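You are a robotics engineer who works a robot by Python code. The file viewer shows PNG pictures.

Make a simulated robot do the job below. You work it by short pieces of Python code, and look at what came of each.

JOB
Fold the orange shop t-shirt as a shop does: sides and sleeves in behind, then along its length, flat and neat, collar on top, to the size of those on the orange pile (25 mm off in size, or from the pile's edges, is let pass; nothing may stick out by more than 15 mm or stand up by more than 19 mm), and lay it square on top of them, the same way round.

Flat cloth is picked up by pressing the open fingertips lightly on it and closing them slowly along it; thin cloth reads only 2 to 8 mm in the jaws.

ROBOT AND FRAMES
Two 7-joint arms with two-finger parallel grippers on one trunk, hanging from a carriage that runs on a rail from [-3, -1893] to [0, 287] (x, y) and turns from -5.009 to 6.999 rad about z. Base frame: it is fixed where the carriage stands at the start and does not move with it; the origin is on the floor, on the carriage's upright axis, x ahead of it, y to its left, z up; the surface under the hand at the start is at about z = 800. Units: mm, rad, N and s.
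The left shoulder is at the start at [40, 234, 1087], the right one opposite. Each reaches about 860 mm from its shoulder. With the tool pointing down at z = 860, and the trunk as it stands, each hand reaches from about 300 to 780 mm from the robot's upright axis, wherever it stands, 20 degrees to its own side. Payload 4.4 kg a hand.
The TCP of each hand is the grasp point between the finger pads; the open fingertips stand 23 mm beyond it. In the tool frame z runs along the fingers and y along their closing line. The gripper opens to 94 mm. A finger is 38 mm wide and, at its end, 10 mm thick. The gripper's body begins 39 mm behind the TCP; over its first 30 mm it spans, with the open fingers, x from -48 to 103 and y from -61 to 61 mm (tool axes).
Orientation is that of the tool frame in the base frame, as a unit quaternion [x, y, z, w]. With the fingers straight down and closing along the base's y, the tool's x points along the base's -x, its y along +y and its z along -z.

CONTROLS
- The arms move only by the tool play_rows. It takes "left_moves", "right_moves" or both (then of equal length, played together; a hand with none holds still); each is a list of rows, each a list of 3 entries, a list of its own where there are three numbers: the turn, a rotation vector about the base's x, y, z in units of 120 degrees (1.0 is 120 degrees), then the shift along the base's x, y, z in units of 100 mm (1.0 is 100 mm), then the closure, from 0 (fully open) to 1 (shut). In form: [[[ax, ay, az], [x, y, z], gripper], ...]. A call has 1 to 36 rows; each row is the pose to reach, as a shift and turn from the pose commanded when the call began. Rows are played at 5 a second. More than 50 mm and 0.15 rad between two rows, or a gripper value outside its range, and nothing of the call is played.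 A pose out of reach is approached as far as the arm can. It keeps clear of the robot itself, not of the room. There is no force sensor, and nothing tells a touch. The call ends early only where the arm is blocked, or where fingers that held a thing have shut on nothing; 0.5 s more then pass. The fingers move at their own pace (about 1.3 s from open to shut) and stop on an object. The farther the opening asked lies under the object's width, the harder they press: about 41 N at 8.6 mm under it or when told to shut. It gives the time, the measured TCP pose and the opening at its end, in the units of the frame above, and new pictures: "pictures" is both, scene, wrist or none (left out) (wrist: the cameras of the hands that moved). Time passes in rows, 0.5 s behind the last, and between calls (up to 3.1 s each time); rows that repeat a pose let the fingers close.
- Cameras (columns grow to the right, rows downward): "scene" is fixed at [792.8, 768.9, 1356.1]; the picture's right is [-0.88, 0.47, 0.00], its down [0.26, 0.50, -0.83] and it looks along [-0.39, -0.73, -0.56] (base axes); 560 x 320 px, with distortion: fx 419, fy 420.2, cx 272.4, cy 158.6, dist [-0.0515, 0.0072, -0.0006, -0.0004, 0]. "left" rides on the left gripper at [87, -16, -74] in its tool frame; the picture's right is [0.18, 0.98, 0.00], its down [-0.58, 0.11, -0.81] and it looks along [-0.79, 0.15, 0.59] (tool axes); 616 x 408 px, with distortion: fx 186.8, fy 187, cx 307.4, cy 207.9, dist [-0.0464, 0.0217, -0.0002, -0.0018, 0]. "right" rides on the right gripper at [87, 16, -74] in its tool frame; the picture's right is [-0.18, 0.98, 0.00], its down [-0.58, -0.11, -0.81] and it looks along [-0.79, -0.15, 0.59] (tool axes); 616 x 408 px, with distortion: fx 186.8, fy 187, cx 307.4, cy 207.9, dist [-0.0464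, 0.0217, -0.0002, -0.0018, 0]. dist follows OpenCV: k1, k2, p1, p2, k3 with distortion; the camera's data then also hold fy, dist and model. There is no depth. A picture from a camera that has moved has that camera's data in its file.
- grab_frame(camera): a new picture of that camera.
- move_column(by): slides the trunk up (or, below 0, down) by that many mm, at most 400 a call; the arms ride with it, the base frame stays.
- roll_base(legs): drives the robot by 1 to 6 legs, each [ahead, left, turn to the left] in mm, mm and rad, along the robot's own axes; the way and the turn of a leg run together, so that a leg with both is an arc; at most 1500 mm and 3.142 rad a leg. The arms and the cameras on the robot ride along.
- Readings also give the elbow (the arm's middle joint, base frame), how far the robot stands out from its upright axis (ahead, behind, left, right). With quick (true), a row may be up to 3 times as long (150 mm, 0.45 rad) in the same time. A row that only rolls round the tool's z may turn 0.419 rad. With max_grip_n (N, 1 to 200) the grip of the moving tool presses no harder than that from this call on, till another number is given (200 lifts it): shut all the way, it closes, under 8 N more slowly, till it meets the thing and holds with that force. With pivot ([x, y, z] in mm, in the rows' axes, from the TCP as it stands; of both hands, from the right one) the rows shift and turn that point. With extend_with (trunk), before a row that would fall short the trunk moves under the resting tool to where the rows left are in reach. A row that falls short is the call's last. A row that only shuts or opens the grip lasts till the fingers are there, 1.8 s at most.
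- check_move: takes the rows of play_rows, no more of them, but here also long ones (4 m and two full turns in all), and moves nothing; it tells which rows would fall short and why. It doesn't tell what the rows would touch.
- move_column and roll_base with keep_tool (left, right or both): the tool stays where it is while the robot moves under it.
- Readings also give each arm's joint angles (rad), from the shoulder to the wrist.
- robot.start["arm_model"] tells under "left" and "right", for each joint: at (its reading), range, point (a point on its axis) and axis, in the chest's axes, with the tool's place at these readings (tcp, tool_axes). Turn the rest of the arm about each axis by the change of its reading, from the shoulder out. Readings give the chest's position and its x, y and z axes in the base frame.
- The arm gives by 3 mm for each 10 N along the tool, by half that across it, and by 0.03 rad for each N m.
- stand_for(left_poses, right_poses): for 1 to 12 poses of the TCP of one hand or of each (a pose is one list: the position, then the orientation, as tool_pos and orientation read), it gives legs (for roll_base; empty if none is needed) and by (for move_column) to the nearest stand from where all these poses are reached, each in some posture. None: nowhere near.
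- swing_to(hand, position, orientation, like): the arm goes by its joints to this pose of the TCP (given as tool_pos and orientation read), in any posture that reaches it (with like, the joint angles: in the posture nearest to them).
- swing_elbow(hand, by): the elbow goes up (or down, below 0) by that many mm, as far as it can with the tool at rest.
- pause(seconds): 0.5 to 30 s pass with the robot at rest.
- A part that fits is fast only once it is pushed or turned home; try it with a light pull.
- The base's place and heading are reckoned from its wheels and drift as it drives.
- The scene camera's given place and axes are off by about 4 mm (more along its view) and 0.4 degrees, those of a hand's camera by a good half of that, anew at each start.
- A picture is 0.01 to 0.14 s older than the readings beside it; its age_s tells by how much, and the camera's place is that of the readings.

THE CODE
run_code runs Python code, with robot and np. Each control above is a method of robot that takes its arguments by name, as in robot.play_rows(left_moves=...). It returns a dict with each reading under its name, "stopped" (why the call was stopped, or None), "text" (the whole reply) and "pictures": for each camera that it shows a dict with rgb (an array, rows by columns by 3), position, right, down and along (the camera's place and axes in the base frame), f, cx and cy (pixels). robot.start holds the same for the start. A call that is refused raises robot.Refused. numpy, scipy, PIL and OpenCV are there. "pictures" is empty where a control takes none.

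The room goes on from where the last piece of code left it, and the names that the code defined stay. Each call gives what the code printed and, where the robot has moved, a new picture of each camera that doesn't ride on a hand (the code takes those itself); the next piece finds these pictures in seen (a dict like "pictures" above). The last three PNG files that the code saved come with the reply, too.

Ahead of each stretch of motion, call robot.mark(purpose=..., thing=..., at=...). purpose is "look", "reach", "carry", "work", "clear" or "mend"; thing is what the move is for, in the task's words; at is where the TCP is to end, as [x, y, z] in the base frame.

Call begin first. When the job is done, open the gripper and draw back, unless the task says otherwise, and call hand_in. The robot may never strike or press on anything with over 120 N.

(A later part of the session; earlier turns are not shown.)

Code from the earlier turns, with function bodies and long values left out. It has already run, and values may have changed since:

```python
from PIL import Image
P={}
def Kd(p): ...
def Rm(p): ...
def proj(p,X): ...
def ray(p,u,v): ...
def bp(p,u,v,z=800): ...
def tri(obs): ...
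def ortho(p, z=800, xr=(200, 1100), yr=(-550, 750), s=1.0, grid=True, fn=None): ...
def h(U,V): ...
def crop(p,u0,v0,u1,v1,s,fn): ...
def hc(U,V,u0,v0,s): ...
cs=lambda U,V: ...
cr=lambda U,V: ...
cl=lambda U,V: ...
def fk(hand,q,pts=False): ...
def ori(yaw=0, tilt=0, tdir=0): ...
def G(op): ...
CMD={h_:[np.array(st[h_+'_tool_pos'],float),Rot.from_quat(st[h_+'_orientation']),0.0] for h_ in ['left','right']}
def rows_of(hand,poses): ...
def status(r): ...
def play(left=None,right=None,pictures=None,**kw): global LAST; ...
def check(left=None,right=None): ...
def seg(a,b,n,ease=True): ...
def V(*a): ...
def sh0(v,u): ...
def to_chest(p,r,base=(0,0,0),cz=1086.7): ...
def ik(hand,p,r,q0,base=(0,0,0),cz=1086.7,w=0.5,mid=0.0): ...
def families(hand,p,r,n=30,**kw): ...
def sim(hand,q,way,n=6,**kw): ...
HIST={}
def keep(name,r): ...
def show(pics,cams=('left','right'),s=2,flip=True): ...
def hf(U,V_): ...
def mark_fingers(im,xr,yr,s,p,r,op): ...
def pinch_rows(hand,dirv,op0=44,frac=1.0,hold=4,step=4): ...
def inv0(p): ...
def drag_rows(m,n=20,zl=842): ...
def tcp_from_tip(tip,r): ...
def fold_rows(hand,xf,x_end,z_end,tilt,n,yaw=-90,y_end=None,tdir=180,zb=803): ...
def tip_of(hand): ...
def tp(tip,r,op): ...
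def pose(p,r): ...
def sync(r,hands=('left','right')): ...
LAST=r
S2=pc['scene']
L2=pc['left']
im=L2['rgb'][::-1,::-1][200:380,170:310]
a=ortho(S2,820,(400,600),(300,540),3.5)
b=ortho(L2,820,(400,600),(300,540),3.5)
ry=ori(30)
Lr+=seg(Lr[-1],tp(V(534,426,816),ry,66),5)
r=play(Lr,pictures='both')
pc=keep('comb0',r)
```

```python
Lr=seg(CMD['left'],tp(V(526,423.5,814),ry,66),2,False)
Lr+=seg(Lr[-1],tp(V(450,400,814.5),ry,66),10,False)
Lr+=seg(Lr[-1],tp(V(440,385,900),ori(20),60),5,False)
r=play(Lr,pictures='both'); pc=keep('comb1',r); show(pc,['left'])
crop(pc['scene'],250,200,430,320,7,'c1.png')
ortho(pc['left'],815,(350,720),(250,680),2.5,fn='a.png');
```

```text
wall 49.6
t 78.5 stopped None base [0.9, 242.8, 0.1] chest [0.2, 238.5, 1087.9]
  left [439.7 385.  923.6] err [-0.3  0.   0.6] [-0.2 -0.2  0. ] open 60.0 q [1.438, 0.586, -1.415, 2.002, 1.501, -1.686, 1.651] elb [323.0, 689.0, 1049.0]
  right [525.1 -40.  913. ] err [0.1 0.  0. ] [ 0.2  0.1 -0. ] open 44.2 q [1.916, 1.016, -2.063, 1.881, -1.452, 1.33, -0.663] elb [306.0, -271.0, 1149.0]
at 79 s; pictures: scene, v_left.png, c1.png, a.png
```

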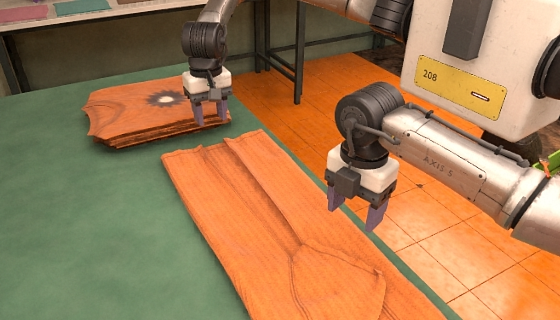

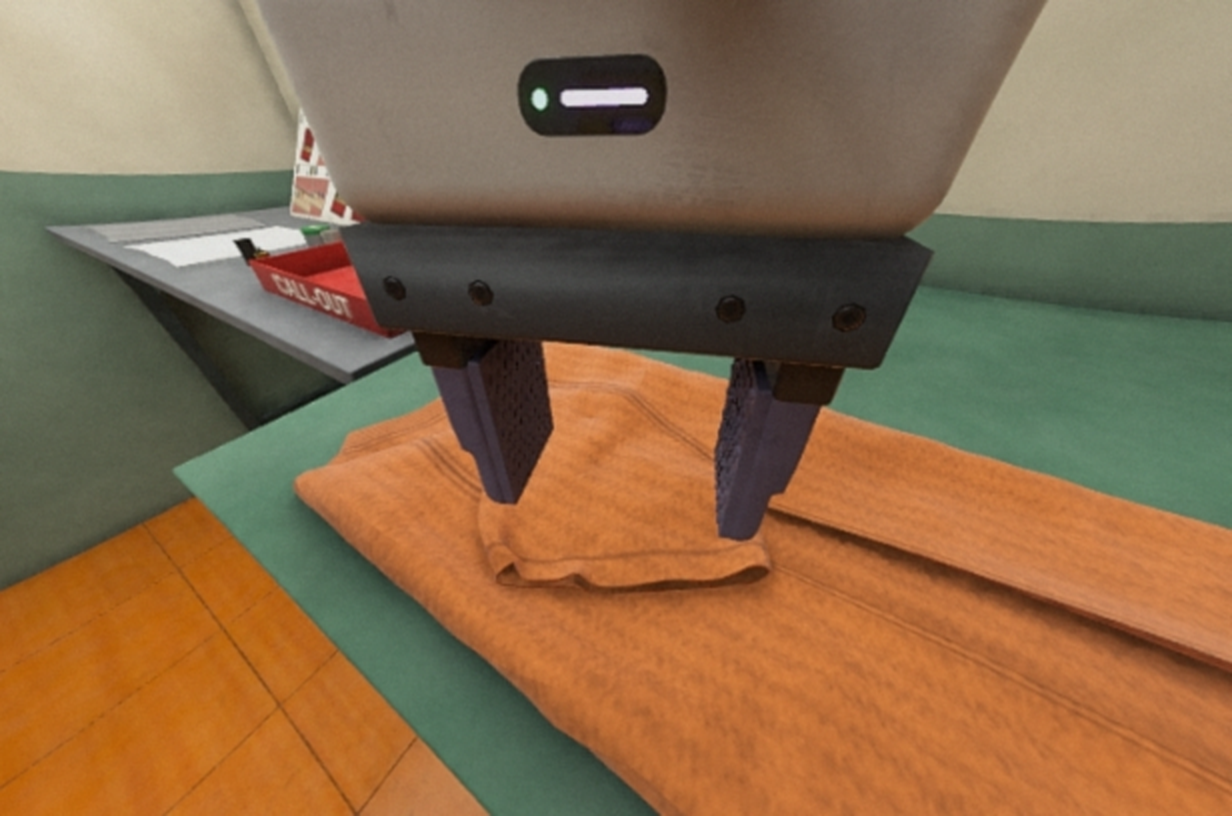

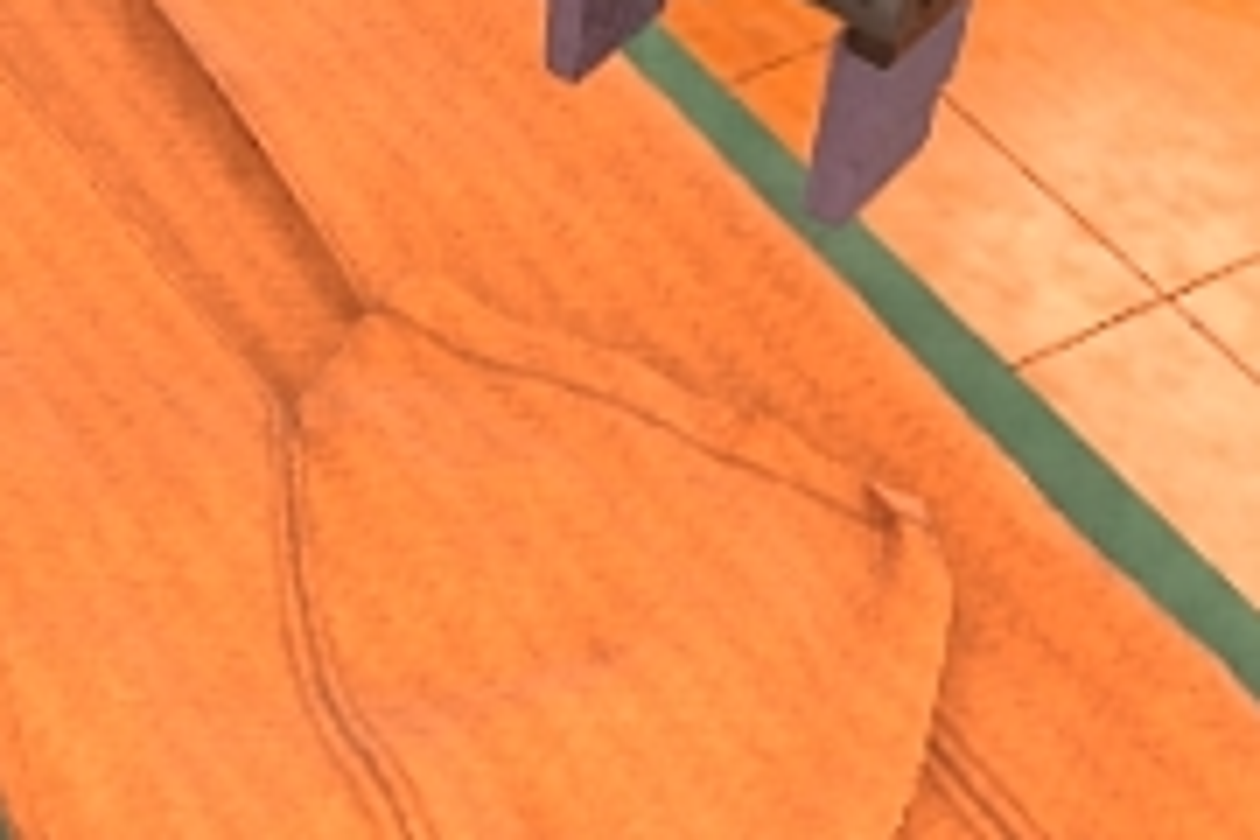

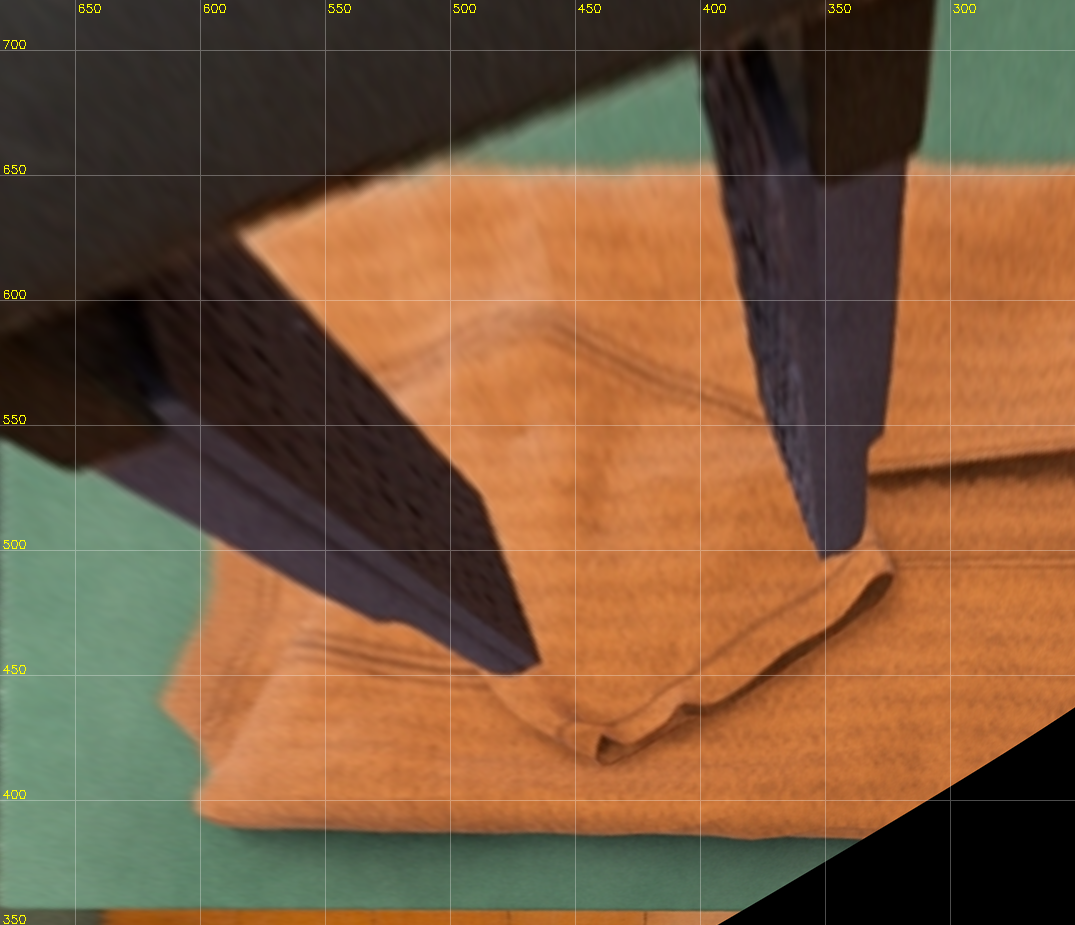

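```python
ims=[]
for k in ['pre1','sweep1','sweep2']:
    ims.append(ortho(HIST[k]['right'],850,(400,820),(-440,-90),1.6))
Image.fromarray(np.hstack(ims)).save('a.png')
a=ortho(HIST['comb1']['scene'],850,(400,820),(-480,-60),2);b=ortho(P['right'],850,(400,820),(-480,-60),2)
Image.fromarray(np.hstack([a,b])).save('b.png')
for k in ['pre1','touch1','drag1','sweep1','pre2r','pinch2r','sweep2']: print(k,HIST[k]['right']['position'])
def cropf(p,u0,v0,u1,v1,s): 
    return np.array(Image.fromarray(p['rgb'][::-1,::-1][v0:v1,u0:u1]).resize(((u1-u0)*s,(v1-v0)*s),Image.BICUBIC))
Image.fromarray(np.vstack([cropf(HIST['pre1']['right'],0,140,320,310,4),cropf(HIST['drag1']['right'],0,90,320,220,4)])).save('c.png')
```

```text
pre1 [484.3  23.5 989.4]
touch1 [485.5  24.2 900.1]
drag1 [330.4  57.3 916.6]
sweep1 [561.2  52.9 977.4]
pre2r [734.9  52.4 954.9]
pinch2r [738.9  44.3 899.5]
sweep2 [541.4  47.5 987.7]
at 79 s; pictures: a.png, b.png, c.png
```

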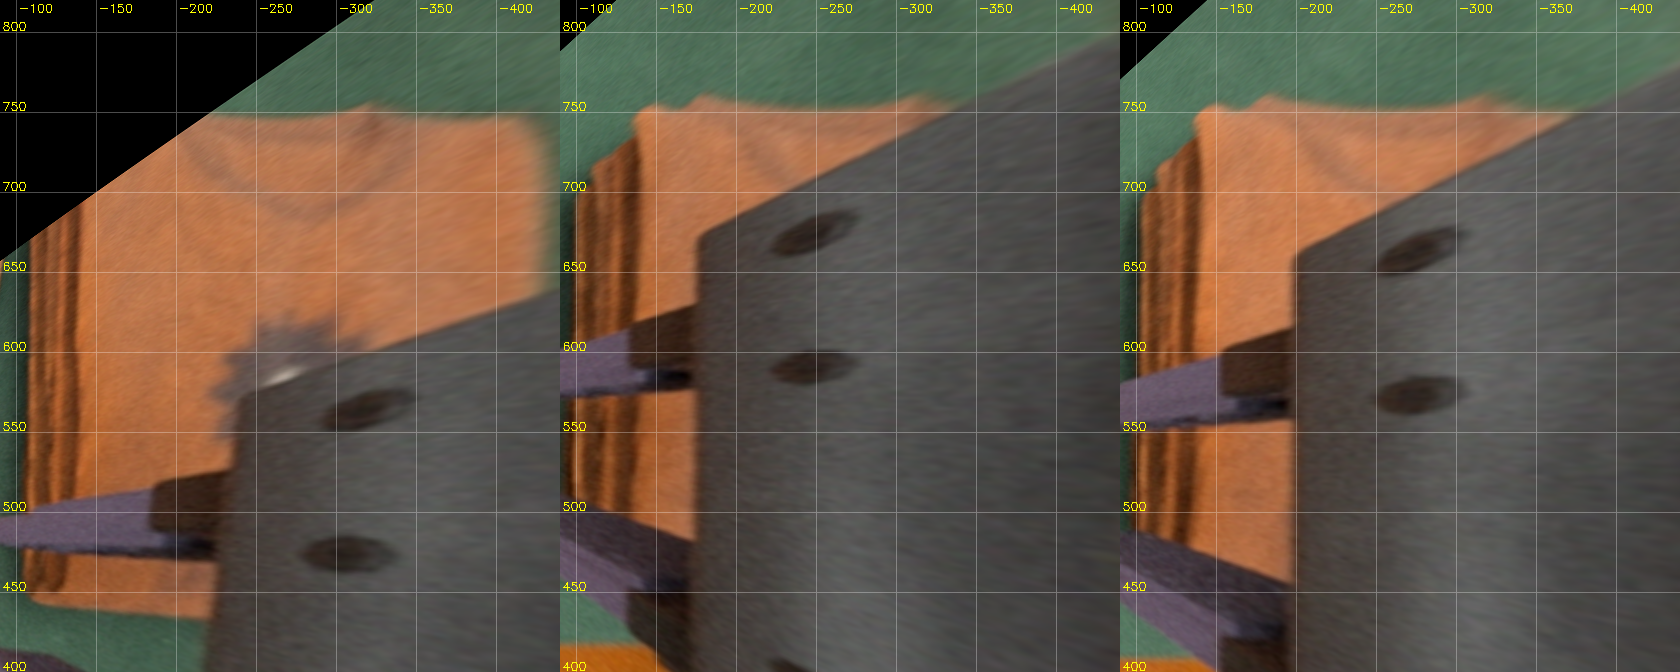

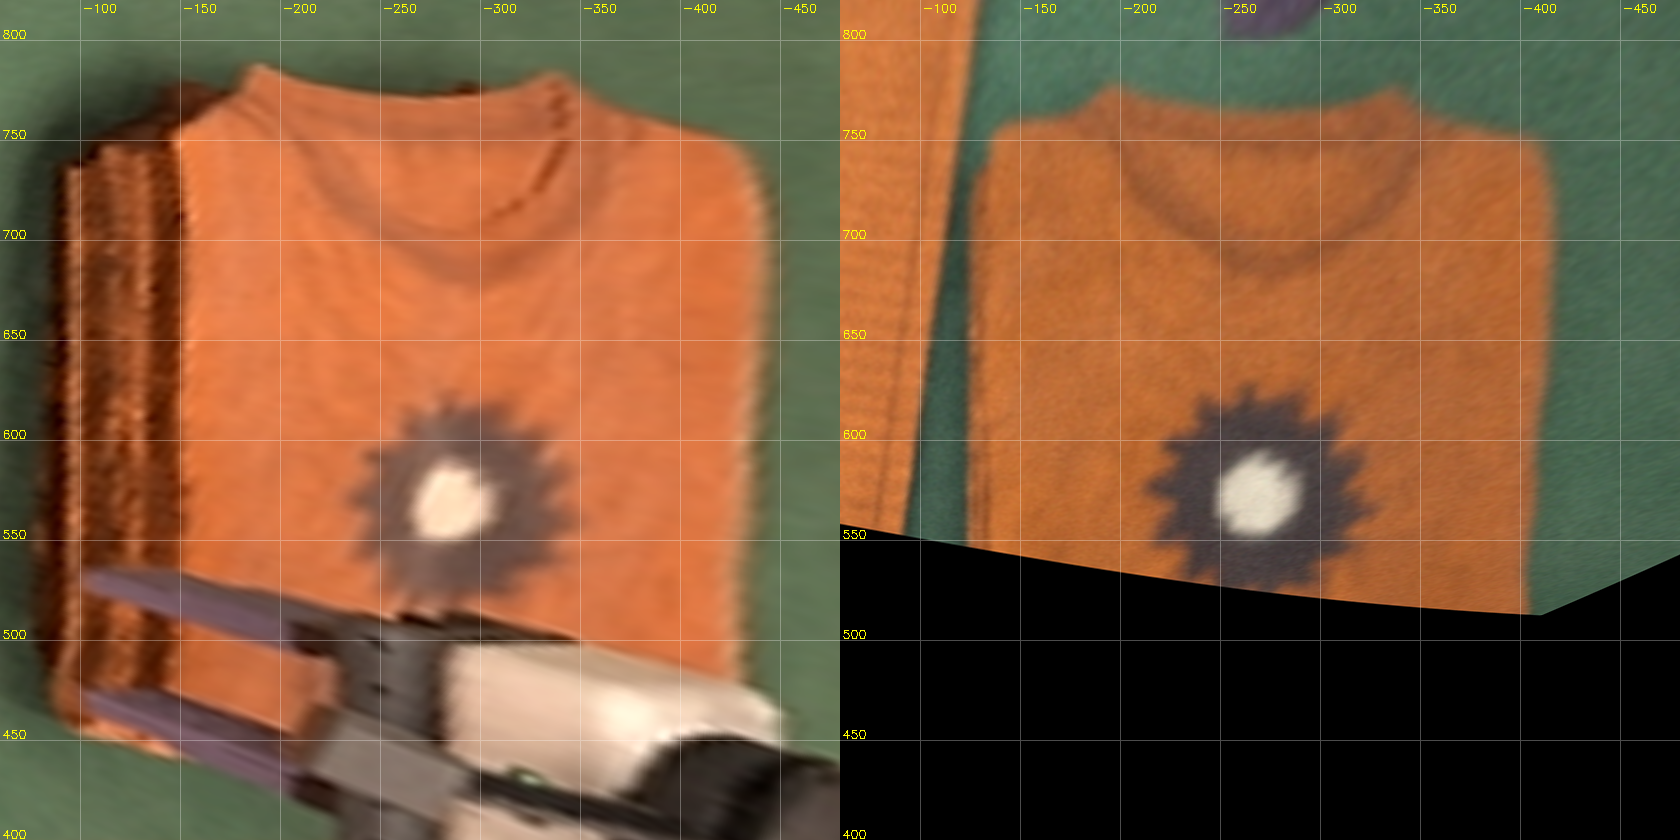

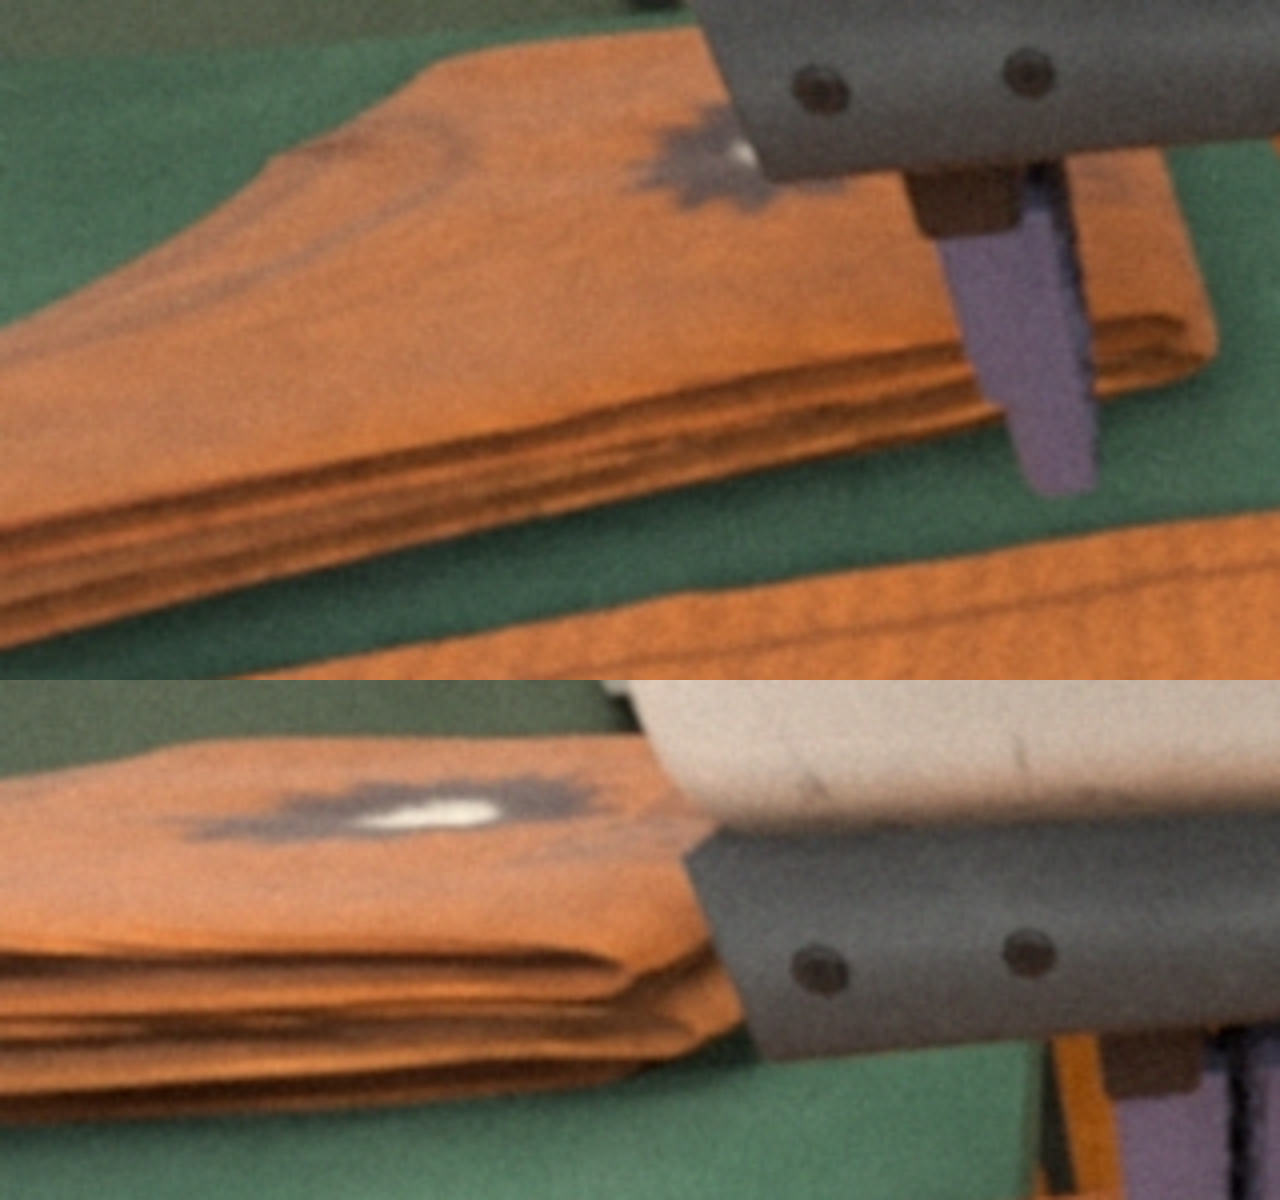

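```python
def segdist(a,b,c,d):
    t=np.linspace(0,1,25)[:,None]; A=a+(b-a)*t; B=c+(d-c)*t
    return np.min(np.linalg.norm(A[:,None]-B[None],axis=2))
def armgap(qL,qR):
    pl,_,Jl=fk('left',qL,True); pr,_,Jr=fk('right',qR,True)
    l=[Jl[1],Jl[3],Jl[5],pl]; r=[Jr[1],Jr[3],Jr[5],pr]
    return min(segdist(l[i],l[i+1],r[j],r[j+1]) for i in range(3) for j in range(3))
def sim2(way,qL,qR,n=5,cz=1086.7):
    for a,b in zip(way[:-1],way[1:]):
        A=seg(a[0],b[0],n,False);B=seg(a[1],b[1],n,False); gm=1e9;em=0
        for i in range(n):
            s=(i+1)/n; bs=np.array(a[2])*(1-s)+np.array(b[2])*s
            z=cz if len(bs)<4 else bs[3]
            qL,e1=ik('left',A[i][0],A[i][1],qL,base=bs[:3],cz=z,w=1,mid=.5); qR,e2=ik('right',B[i][0],B[i][1],qR,base=bs[:3],cz=z,w=1,mid=.5)
            gm=min(gm,armgap(qL,qR)); em=max(em,e1,e2)
        print('L',qL.round(2),'R',qR.round(2),'gap',round(gm),'err',round(em,1))
    return qL,qR
qLn=np.array(LAST['left_joint angles']); qRn=np.array(LAST['right_joint angles'])
H45=np.radians(45)
def two(y,z,tl,td,b,op=0): return (tp(V(406,y,z),ori(0,tl,td),op),tp(V(620,y,z),ori(-180,tl,td),op),b)
way=[(tuple(CMD['left']),tuple(CMD['right']),(0,240,.1)),(tuple(CMD['left']),tuple(CMD['right']),(0,45,H45)),
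 two(-47,880,7,90,(0,45,H45)),two(-47,803,7,90,(0,45,H45)),two(163,1050,0,90,(0,45,H45)),two(403,1050,0,90,(0,285,H45)),two(580,830,25,-90,(0,285,H45)),two(655,822,0,-90,(0,285,H45))]
qa,qb=sim2(way,qLn,qRn)
```

```text
L [ 1.57  0.06 -1.57  1.3   1.57 -1.57  0.8 ] R [ 1.84  1.66 -1.86  2.33 -1.61  1.57 -0.11] gap 433 err 0.0
L [ 1.43 -0.38 -1.57  1.65  1.37 -1.41  1.24] R [ 1.67  1.64 -1.74  2.02 -1.56  1.41  1.16] gap 218 err 107.9
L [ 1.05 -0.38 -1.57  1.61  1.01 -1.57  1.14] R [ 1.44  1.61 -1.74  1.98 -1.64  1.18  1.16] gap 219 err 107.1
L [ 1.9  -0.22 -1.48  1.44  1.89 -1.63  0.9 ] R [ 1.87  1.   -1.57  1.67 -1.38  1.8   1.48] gap 209 err 73.9
L [ 1.97 -0.22 -1.54  1.44  1.96 -1.56  0.87] R [ 1.97  0.99 -1.71  1.67 -1.34  1.75  1.46] gap 210 err 0.0
L [ 1.44  0.18 -1.63  1.39  1.86 -1.3   0.36] R [ 1.57  0.25 -1.95  0.79 -1.42  1.73  1.29] gap 199 err 0.0
L [ 1.54  0.17 -1.76  1.4   1.57 -1.38  0.45] R [ 1.53  0.29 -1.78  0.82 -1.45  1.38  1.31] gap 200 err 0.0
at 79 s; pictures: none, as the robot has not moved
```

```python
for by in (60,30):
    print(by)
    way=[(tuple(CMD['left']),tuple(CMD['right']),(0,240,.1)),(tuple(CMD['left']),tuple(CMD['right']),(0,by,.1)),
     two(-47,880,7,90,(0,by,.1)),two(-47,803,7,90,(0,by,.1)),two(150,1050,0,90,(0,by,.1)),two(150+285-by,1050,0,90,(0,285,.1)),two(150+285-by,1050,0,90,(0,285,H45)),two(580,830,25,-90,(0,285,H45)),two(655,822,0,-90,(0,285,H45))]
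    qa,qb=sim2(way,qLn,qRn)
```

```text
60
L [ 1.53  1.01 -1.53  2.    1.56 -1.59  1.24] R [ 1.78  0.63 -1.89  1.82 -1.45  1.35 -0.32] gap 433 err 0.0
L [ 1.61 -0.13 -1.67  1.59  1.61 -1.58  1.62] R [ 1.7   0.57 -1.85  1.45 -1.36  1.28  0.93] gap 164 err 0.0
L [ 1.51 -0.15 -1.8   1.55  1.52 -1.48  1.61] R [ 1.54  0.56 -1.81  1.41 -1.48  1.21  0.93] gap 164 err 0.0
L [ 1.92  0.46 -1.54  1.97  1.93 -1.62  1.42] R [ 1.88  0.   -1.7   0.89 -1.25  1.66  0.99] gap 167 err 0.0
L [ 1.99  0.46 -1.61  1.97  1.97 -1.56  1.4 ] R [ 1.89 -0.   -1.74  0.89 -1.21  1.64  0.98] gap 166 err 0.0
L [ 1.98 -0.27 -1.54  1.42  1.98 -1.55  0.91] R [ 2.11  1.05 -1.89  1.72 -1.29  1.69  1.43] gap 182 err 0.0
L [ 1.44  0.18 -1.63  1.39  1.87 -1.29  0.36] R [ 1.59  0.24 -2.01  0.79 -1.37  1.7   1.29] gap 199 err 0.0
L [ 1.54  0.17 -1.76  1.4   1.58 -1.37  0.45] R [ 1.54  0.28 -1.81  0.82 -1.42  1.37  1.31] gap 200 err 0.0
30
L [ 1.53  1.07 -1.52  1.97  1.56 -1.59  1.16] R [ 1.78  0.55 -1.88  1.79 -1.44  1.34 -0.28] gap 433 err 0.0
L [ 1.61 -0.05 -1.67  1.68  1.6  -1.59  1.62] R [ 1.7   0.51 -1.85  1.42 -1.36  1.28  0.97] gap 168 err 0.0
L [ 1.52 -0.07 -1.8   1.64  1.51 -1.47  1.62] R [ 1.54  0.49 -1.82  1.38 -1.47  1.21  0.96] gap 169 err 0.0
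L [ 1.93  0.54 -1.56  2.    1.94 -1.62  1.37] R [ 1.87 -0.1  -1.7   0.76 -1.26  1.68  0.95] gap 163 err 0.0
L [ 1.99  0.54 -1.63  2.    1.97 -1.57  1.35] R [ 1.88 -0.1  -1.73  0.76 -1.22  1.67  0.95] gap 162 err 0.0
L [ 1.98 -0.21 -1.55  1.44  1.97 -1.55  0.87] R [ 2.09  0.97 -1.88  1.66 -1.28  1.67  1.44] gap 181 err 0.0
L [ 1.44  0.18 -1.63  1.39  1.87 -1.29  0.35] R [ 1.59  0.24 -2.01  0.79 -1.37  1.7   1.29] gap 199 err 0.0
L [ 1.54  0.17 -1.76  1.4   1.58 -1.37  0.45] R [ 1.54  0.28 -1.82  0.82 -1.42  1.37  1.31] gap 200 err 0.0
at 79 s; pictures: none, as the robot has not moved
```

```python
def leg_y(dy):
    hd=LAST['robot x, y, heading'][2]; return [dy*np.sin(hd),dy*np.cos(hd),0.]
robot.mark(purpose='reach',thing='orange t-shirt, hem corners',at=[620.,-50.,828.])
r=robot.roll_base(legs=[leg_y(-190)],keep_tool='right'); LAST=r; status(r); sync(r)
Lr=seg(CMD['left'],tp(V(408,-46,875),ori(0,6,90),56),15)
Rr=seg(CMD['right'],tp(V(620,-46,875),ori(-179.9,6,90),56),15)
check(Lr,Rr)
```

```text
t 83.0 stopped None base [1.2, 52.6, 0.105] chest [0.3, 50.6, 1087.5]
  left [440.  197.2 923.6] err [   0.  -187.8    0.6] [-0.2 -0.2  0. ] open 60.0 q [1.438, 0.586, -1.415, 2.002, 1.503, -1.686, 1.651] elb [323.0, 501.0, 1049.0]
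  right [525.3 -37.9 913.2] err [0.3 2.1 0.2] [ 0.2  0.1 -0. ] open 44.2 q [1.847, 0.579, -1.979, 1.812, -1.396, 1.271, -0.312] elb [400.0, -327.0, 1165.0]
every row is in reach
at 83 s; pictures: scene
```

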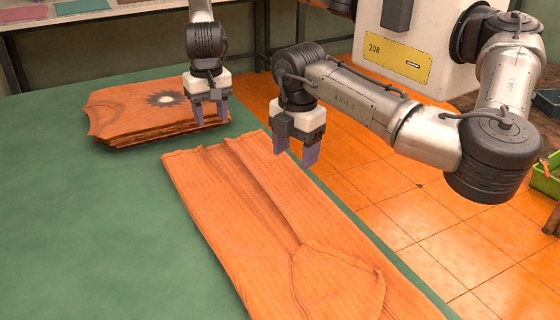

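```python
r=play(Lr,Rr,pictures='both'); pc=keep('pre3',r); show(pc)
def mark_tips(im,xr,yr,s,tip,r,op):
    mark_fingers(im,xr,yr,s,tcp_from_tip(tip,r),r,op)
xr=(340,690);yr=(-170,110)
a=ortho(pc['left'],810,xr,yr,2.5); b=ortho(pc['right'],810,xr,yr,2.5)
for im in (a,b):
    for h_ in CMD: mark_fingers(im,xr,yr,2.5,*CMD[h_][:2],56)
Image.fromarray(np.hstack([a,b])).save('a.png')
```

```text
wall 3.8
t 86.4 stopped None base [1.2, 52.5, 0.105] chest [-0.2, 50.7, 1087.5]
  left [407.2 -48.6 897.9] err [-0.8 -0.2  0. ] [ 0.2  0.  -0.2] open 56.9 q [1.449, -0.091, -1.529, 1.623, 1.456, -1.737, 1.606] elb [388.0, 260.0, 1043.9]
  right [619.4 -48.1 897.1] err [-0.6  0.3 -0.8] [-0.   0.  -0.3] open 55.2 q [1.796, 0.506, -2.028, 1.44, -1.255, 1.176, 0.93] elb [413.0, -301.0, 1150.0]
at 86 s; pictures: scene, v_left.png, v_right.png, a.png
```

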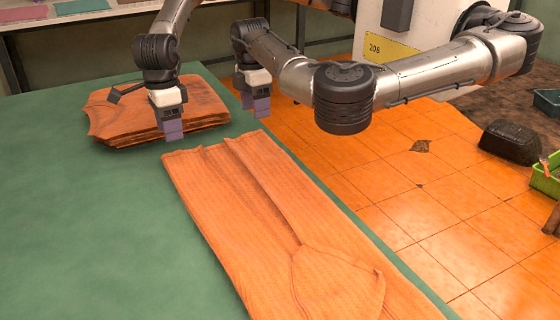

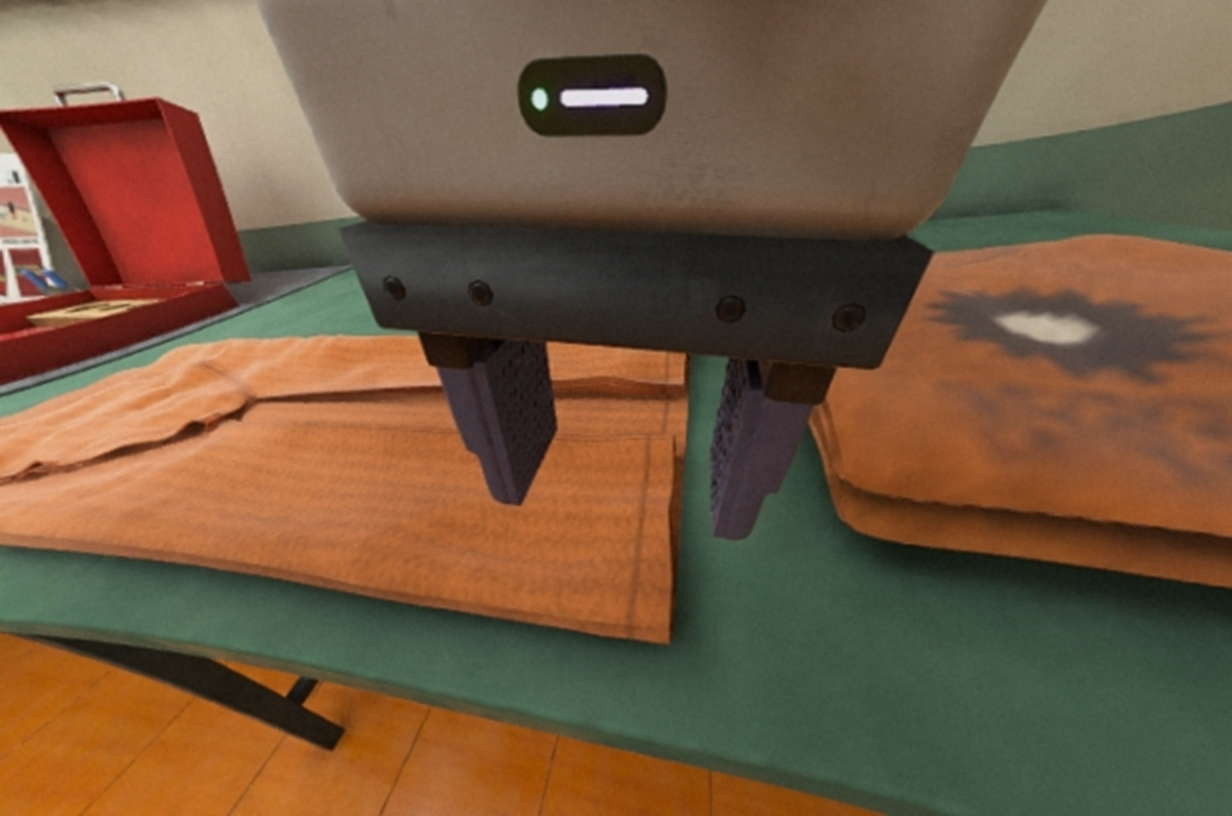

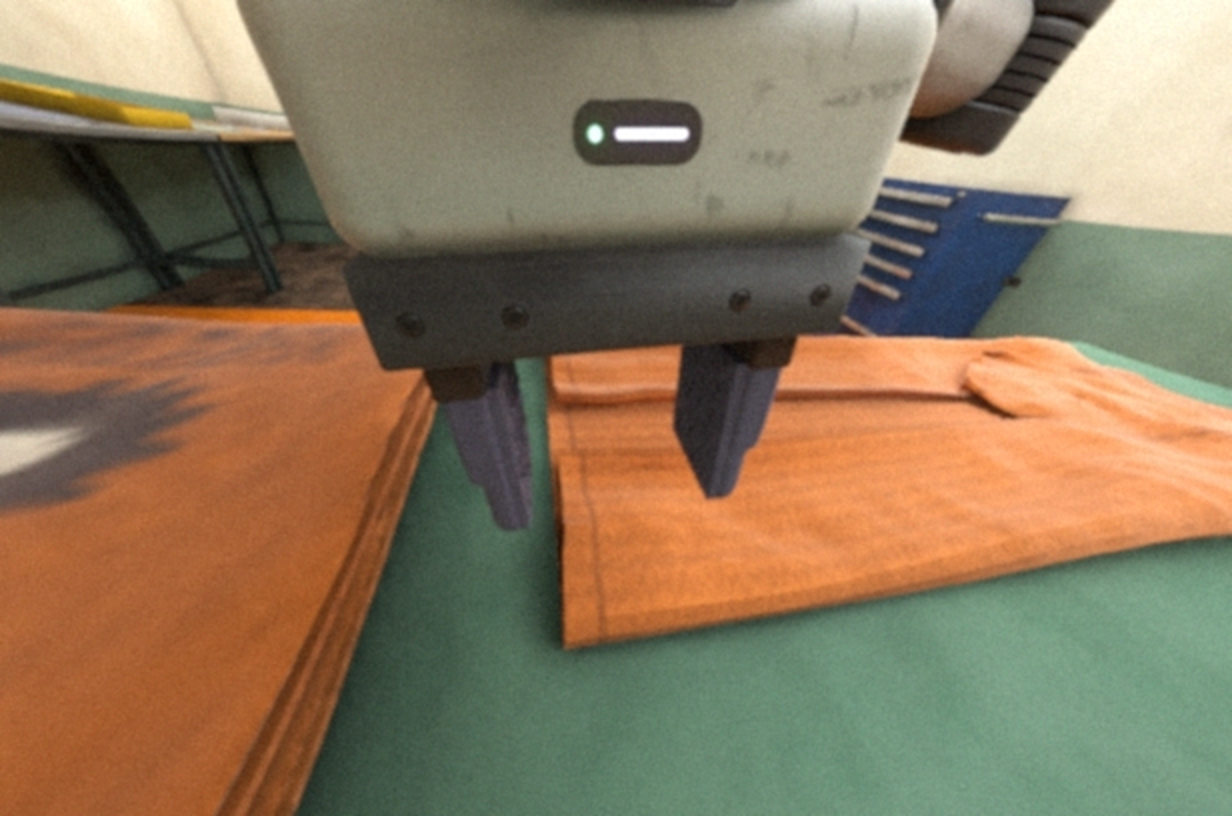

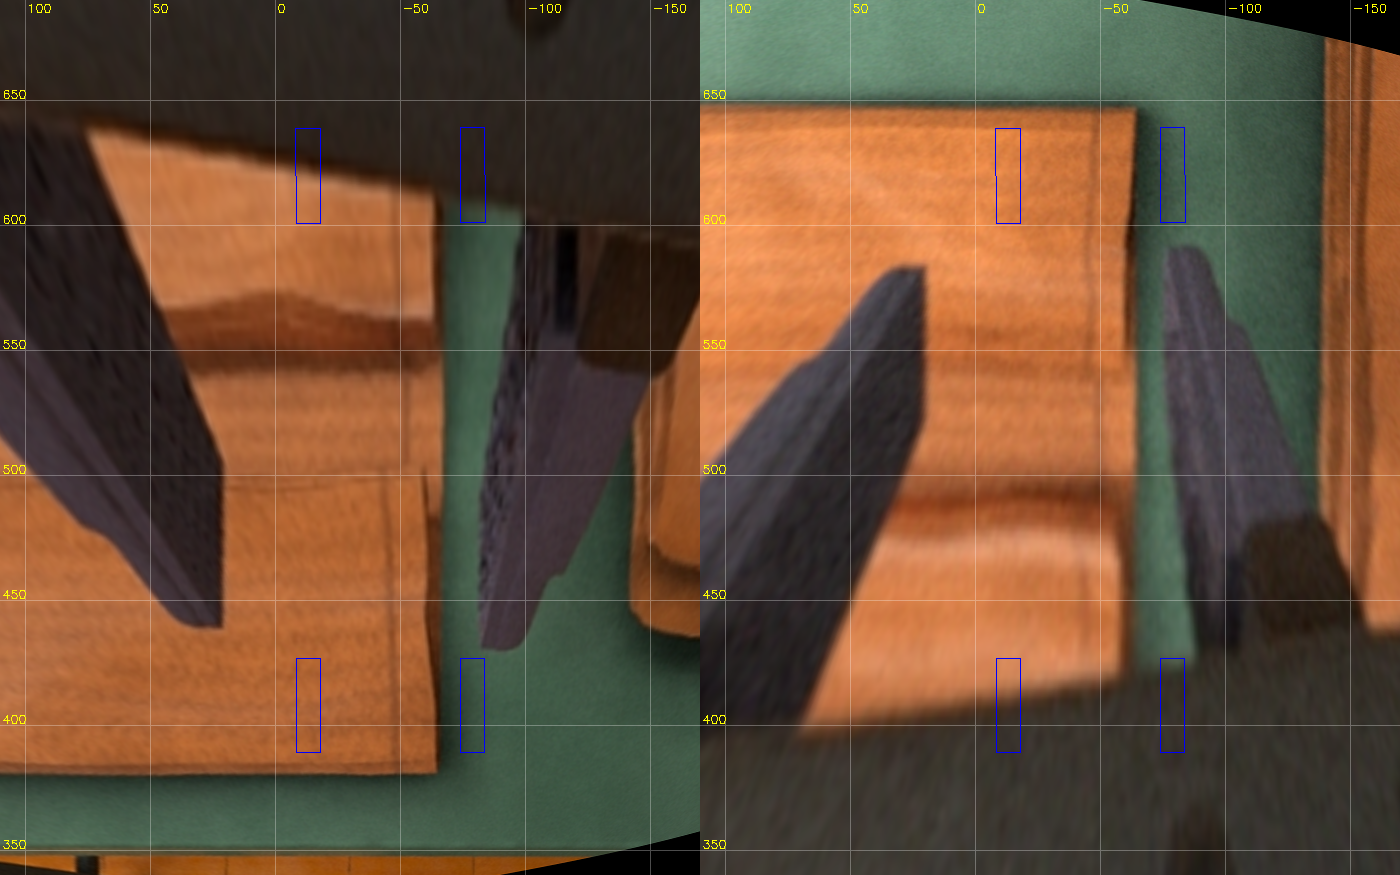

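```python
def pin_pose(C,yaw,t,op,g=None,tdir=90):
    # C: inner edge of the inner fingertip; fingers lean toward tdir by t
    e=V(np.cos(np.radians(tdir))*np.cos(np.radians(t)),np.sin(np.radians(tdir))*np.cos(np.radians(t)),np.sin(np.radians(t)))
    r=ori(yaw,t,tdir); return (tcp_from_tip(np.array(C)-e*op/2,r),r,G(op) if g is None else g)
tl=lambda op: min(12,np.degrees(np.arcsin(6.5/(op+10))))
CL=V(407,-14,804.5); CR=V(620,-14,804.5)
Lr=seg(CMD['left'],pin_pose(CL+[0,0,12],0,tl(56),56),6); Rr=seg(CMD['right'],pin_pose(CR+[0,0,12],-179.9,tl(56),56),6)
Lr+=seg(Lr[-1],pin_pose(CL,0,tl(56),56),3); Rr+=seg(Rr[-1],pin_pose(CR,-179.9,tl(56),56),3)
r=play(Lr,Rr)
```

```text
wall 18.3
t 88.5 stopped None base [1.2, 52.5, 0.105] chest [-0.1, 50.6, 1087.3]
  left [406.2 -44.6 826.7] err [-0.8 -0.5  2.1] [ 0.1  0.  -0.2] open 56.6 q [1.342, -0.075, -1.618, 1.606, 1.344, -1.649, 1.585] elb [381.0, 265.0, 1002.0]
  right [619.3 -44.3 826.7] err [-0.7 -0.2  2.1] [ 0.2  0.  -0.2] open 55.2 q [1.693, 0.469, -2.075, 1.398, -1.306, 1.07, 0.93] elb [422.0, -288.0, 1114.0]
at 89 s; pictures: scene
```

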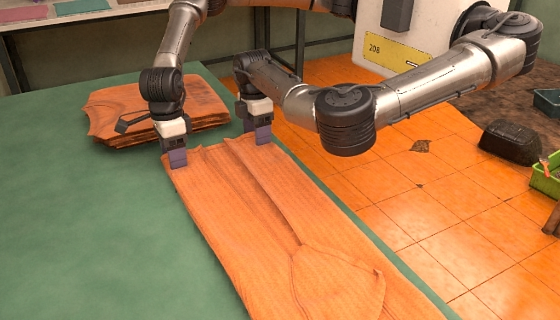

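```python
robot.mark(purpose='work',thing='orange t-shirt, pinch the hem corners',at=[620.,-25.,826.])
ops=[52,48,44,40,36,32,28,24,20]
def closing(C,yaw):
    return [pin_pose(C,yaw,tl(o),o) for o in ops]+[pin_pose(C,yaw,12,14,1.0)]*3
r=play(closing(CL,0),closing(CR,-179.9),pictures='both'); pc=keep('pinch3',r); show(pc)
```

```text
wall 67.9
t 91.3 stopped None base [1.2, 52.5, 0.105] chest [0.3, 50.7, 1087.8]
  left [407.  -25.2 826.4] err [0.  0.4 0.9] [ 0.1 -0.2 -0.3] open 7.2 q [1.375, -0.075, -1.662, 1.607, 1.375, -1.714, 1.593] elb [384.0, 266.0, 1013.0]
  right [619.9 -24.4 827. ] err [-0.1  1.2  1.5] [ 0.3 -0.   0.1] open 7.2 q [1.655, 0.48, -2.019, 1.391, -1.271, 1.012, 0.895] elb [421.0, -291.0, 1103.0]
at 91 s; pictures: scene, v_left.png, v_right.png
```

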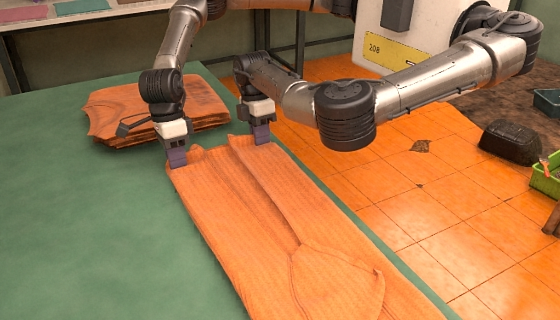

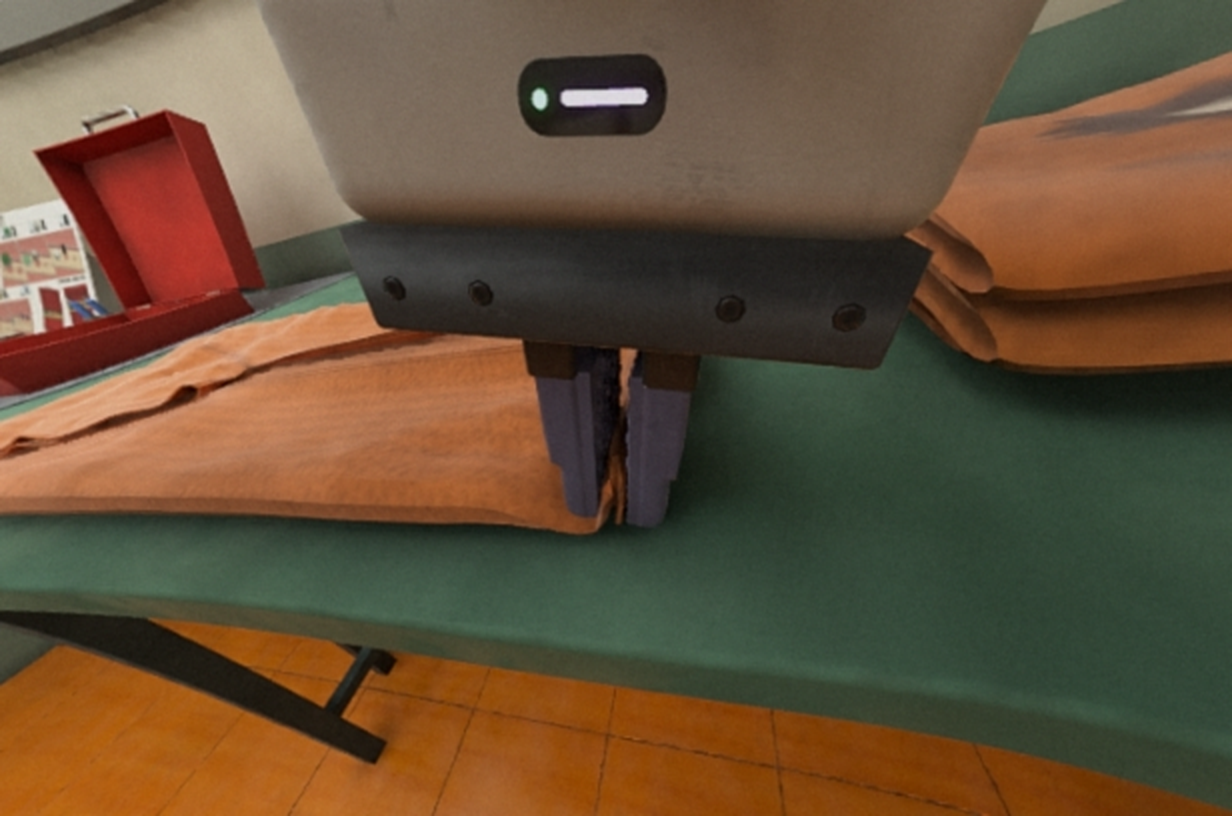

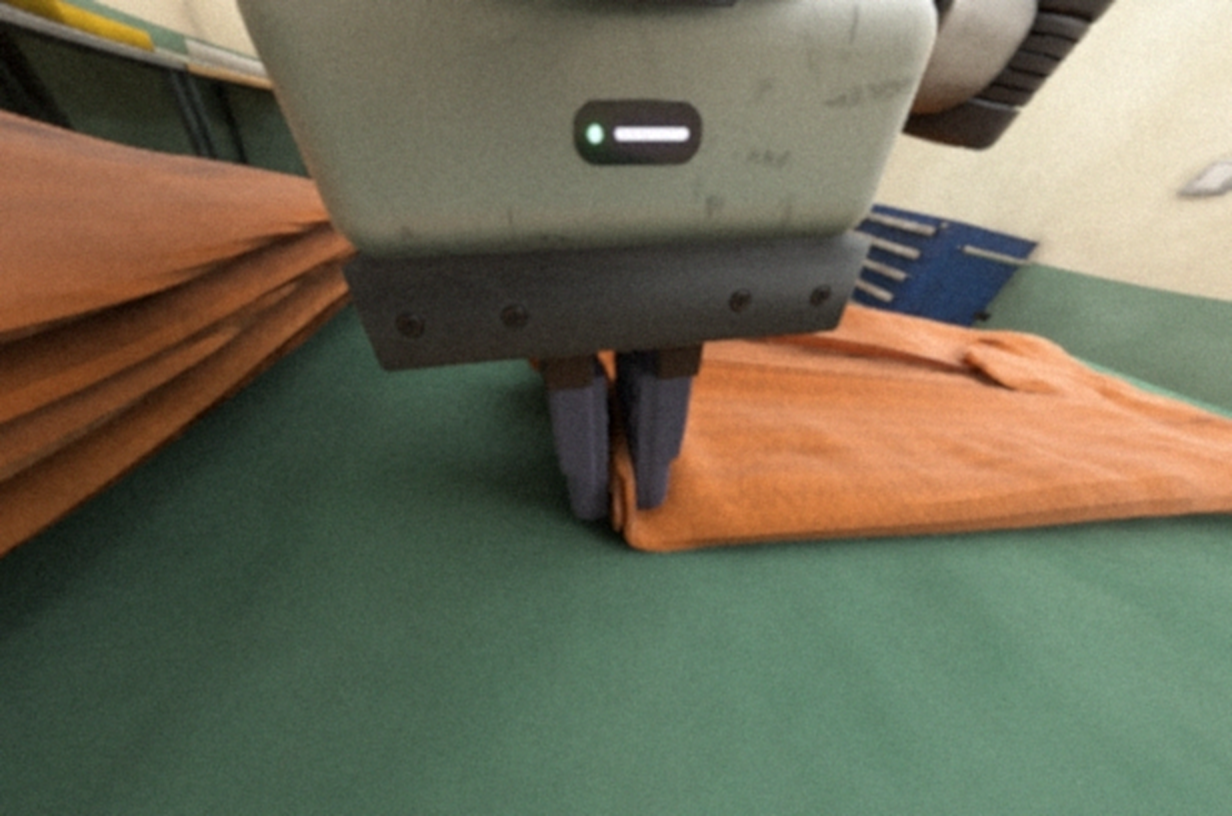

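```python
def arc_pts(y0,z0,y1,z1,yh,n,dip=0.07,zb=803):
    a0=np.arctan2(z0-zb,yh-y0); a1=np.arctan2(z1-zb,yh-y1); r0=np.hypot(z0-zb,yh-y0); r1=np.hypot(z1-zb,yh-y1); out=[]
    for i in range(1,n+1):
        s=i/n; s=0.5*s+0.5*(3*s*s-2*s**3); a=a0+(a1-a0)*s; rad=(r0+(r1-r0)*s)*(1-dip*np.sin(np.pi*s))
        out.append((yh-rad*np.cos(a),zb+rad*np.sin(a),s))
    return out
tL=tip_of('left'); print(tL)
A=arc_pts(tL[1],tL[2],168,1058,286,18)
Lr=[tp(V(407-1*s,y,z),ori(0,12*(1-s),90),0) for y,z,s in A]; Rr=[tp(V(620+1*s,y,z),ori(-179.9,12*(1-s),90),0) for y,z,s in A]
check(Lr,Rr)
robot.mark(purpose='work',thing='orange t-shirt, fold the hem up to the collar',at=[621.,575.,850.])
r=play(Lr,Rr,pictures='both'); pc=keep('lift3',r); show(pc)
```

```text
[407.         -20.84703321 803.04461816]
every row is in reach
wall 113.0
t 95.4 stopped None base [1.2, 52.5, 0.105] chest [-0.2, 50.7, 1086.9]
  left [ 404.7  167.9 1081.4] err [-1.3 -0.1  0.4] [ 0.2  0.2 -0.3] open 7.0 q [1.824, 0.517, -1.401, 1.986, 1.899, -1.747, 1.414] elb [327.0, 478.0, 1177.0]
  right [ 620.   168.1 1081.4] err [-1.   0.1  0.4] [ 0.  -0.1  0.2] open 7.0 q [1.953, -0.112, -1.895, 0.754, -1.051, 1.609, 0.909] elb [400.0, -73.0, 1215.0]
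at 96 s; pictures: scene, v_left.png, v_right.png
```

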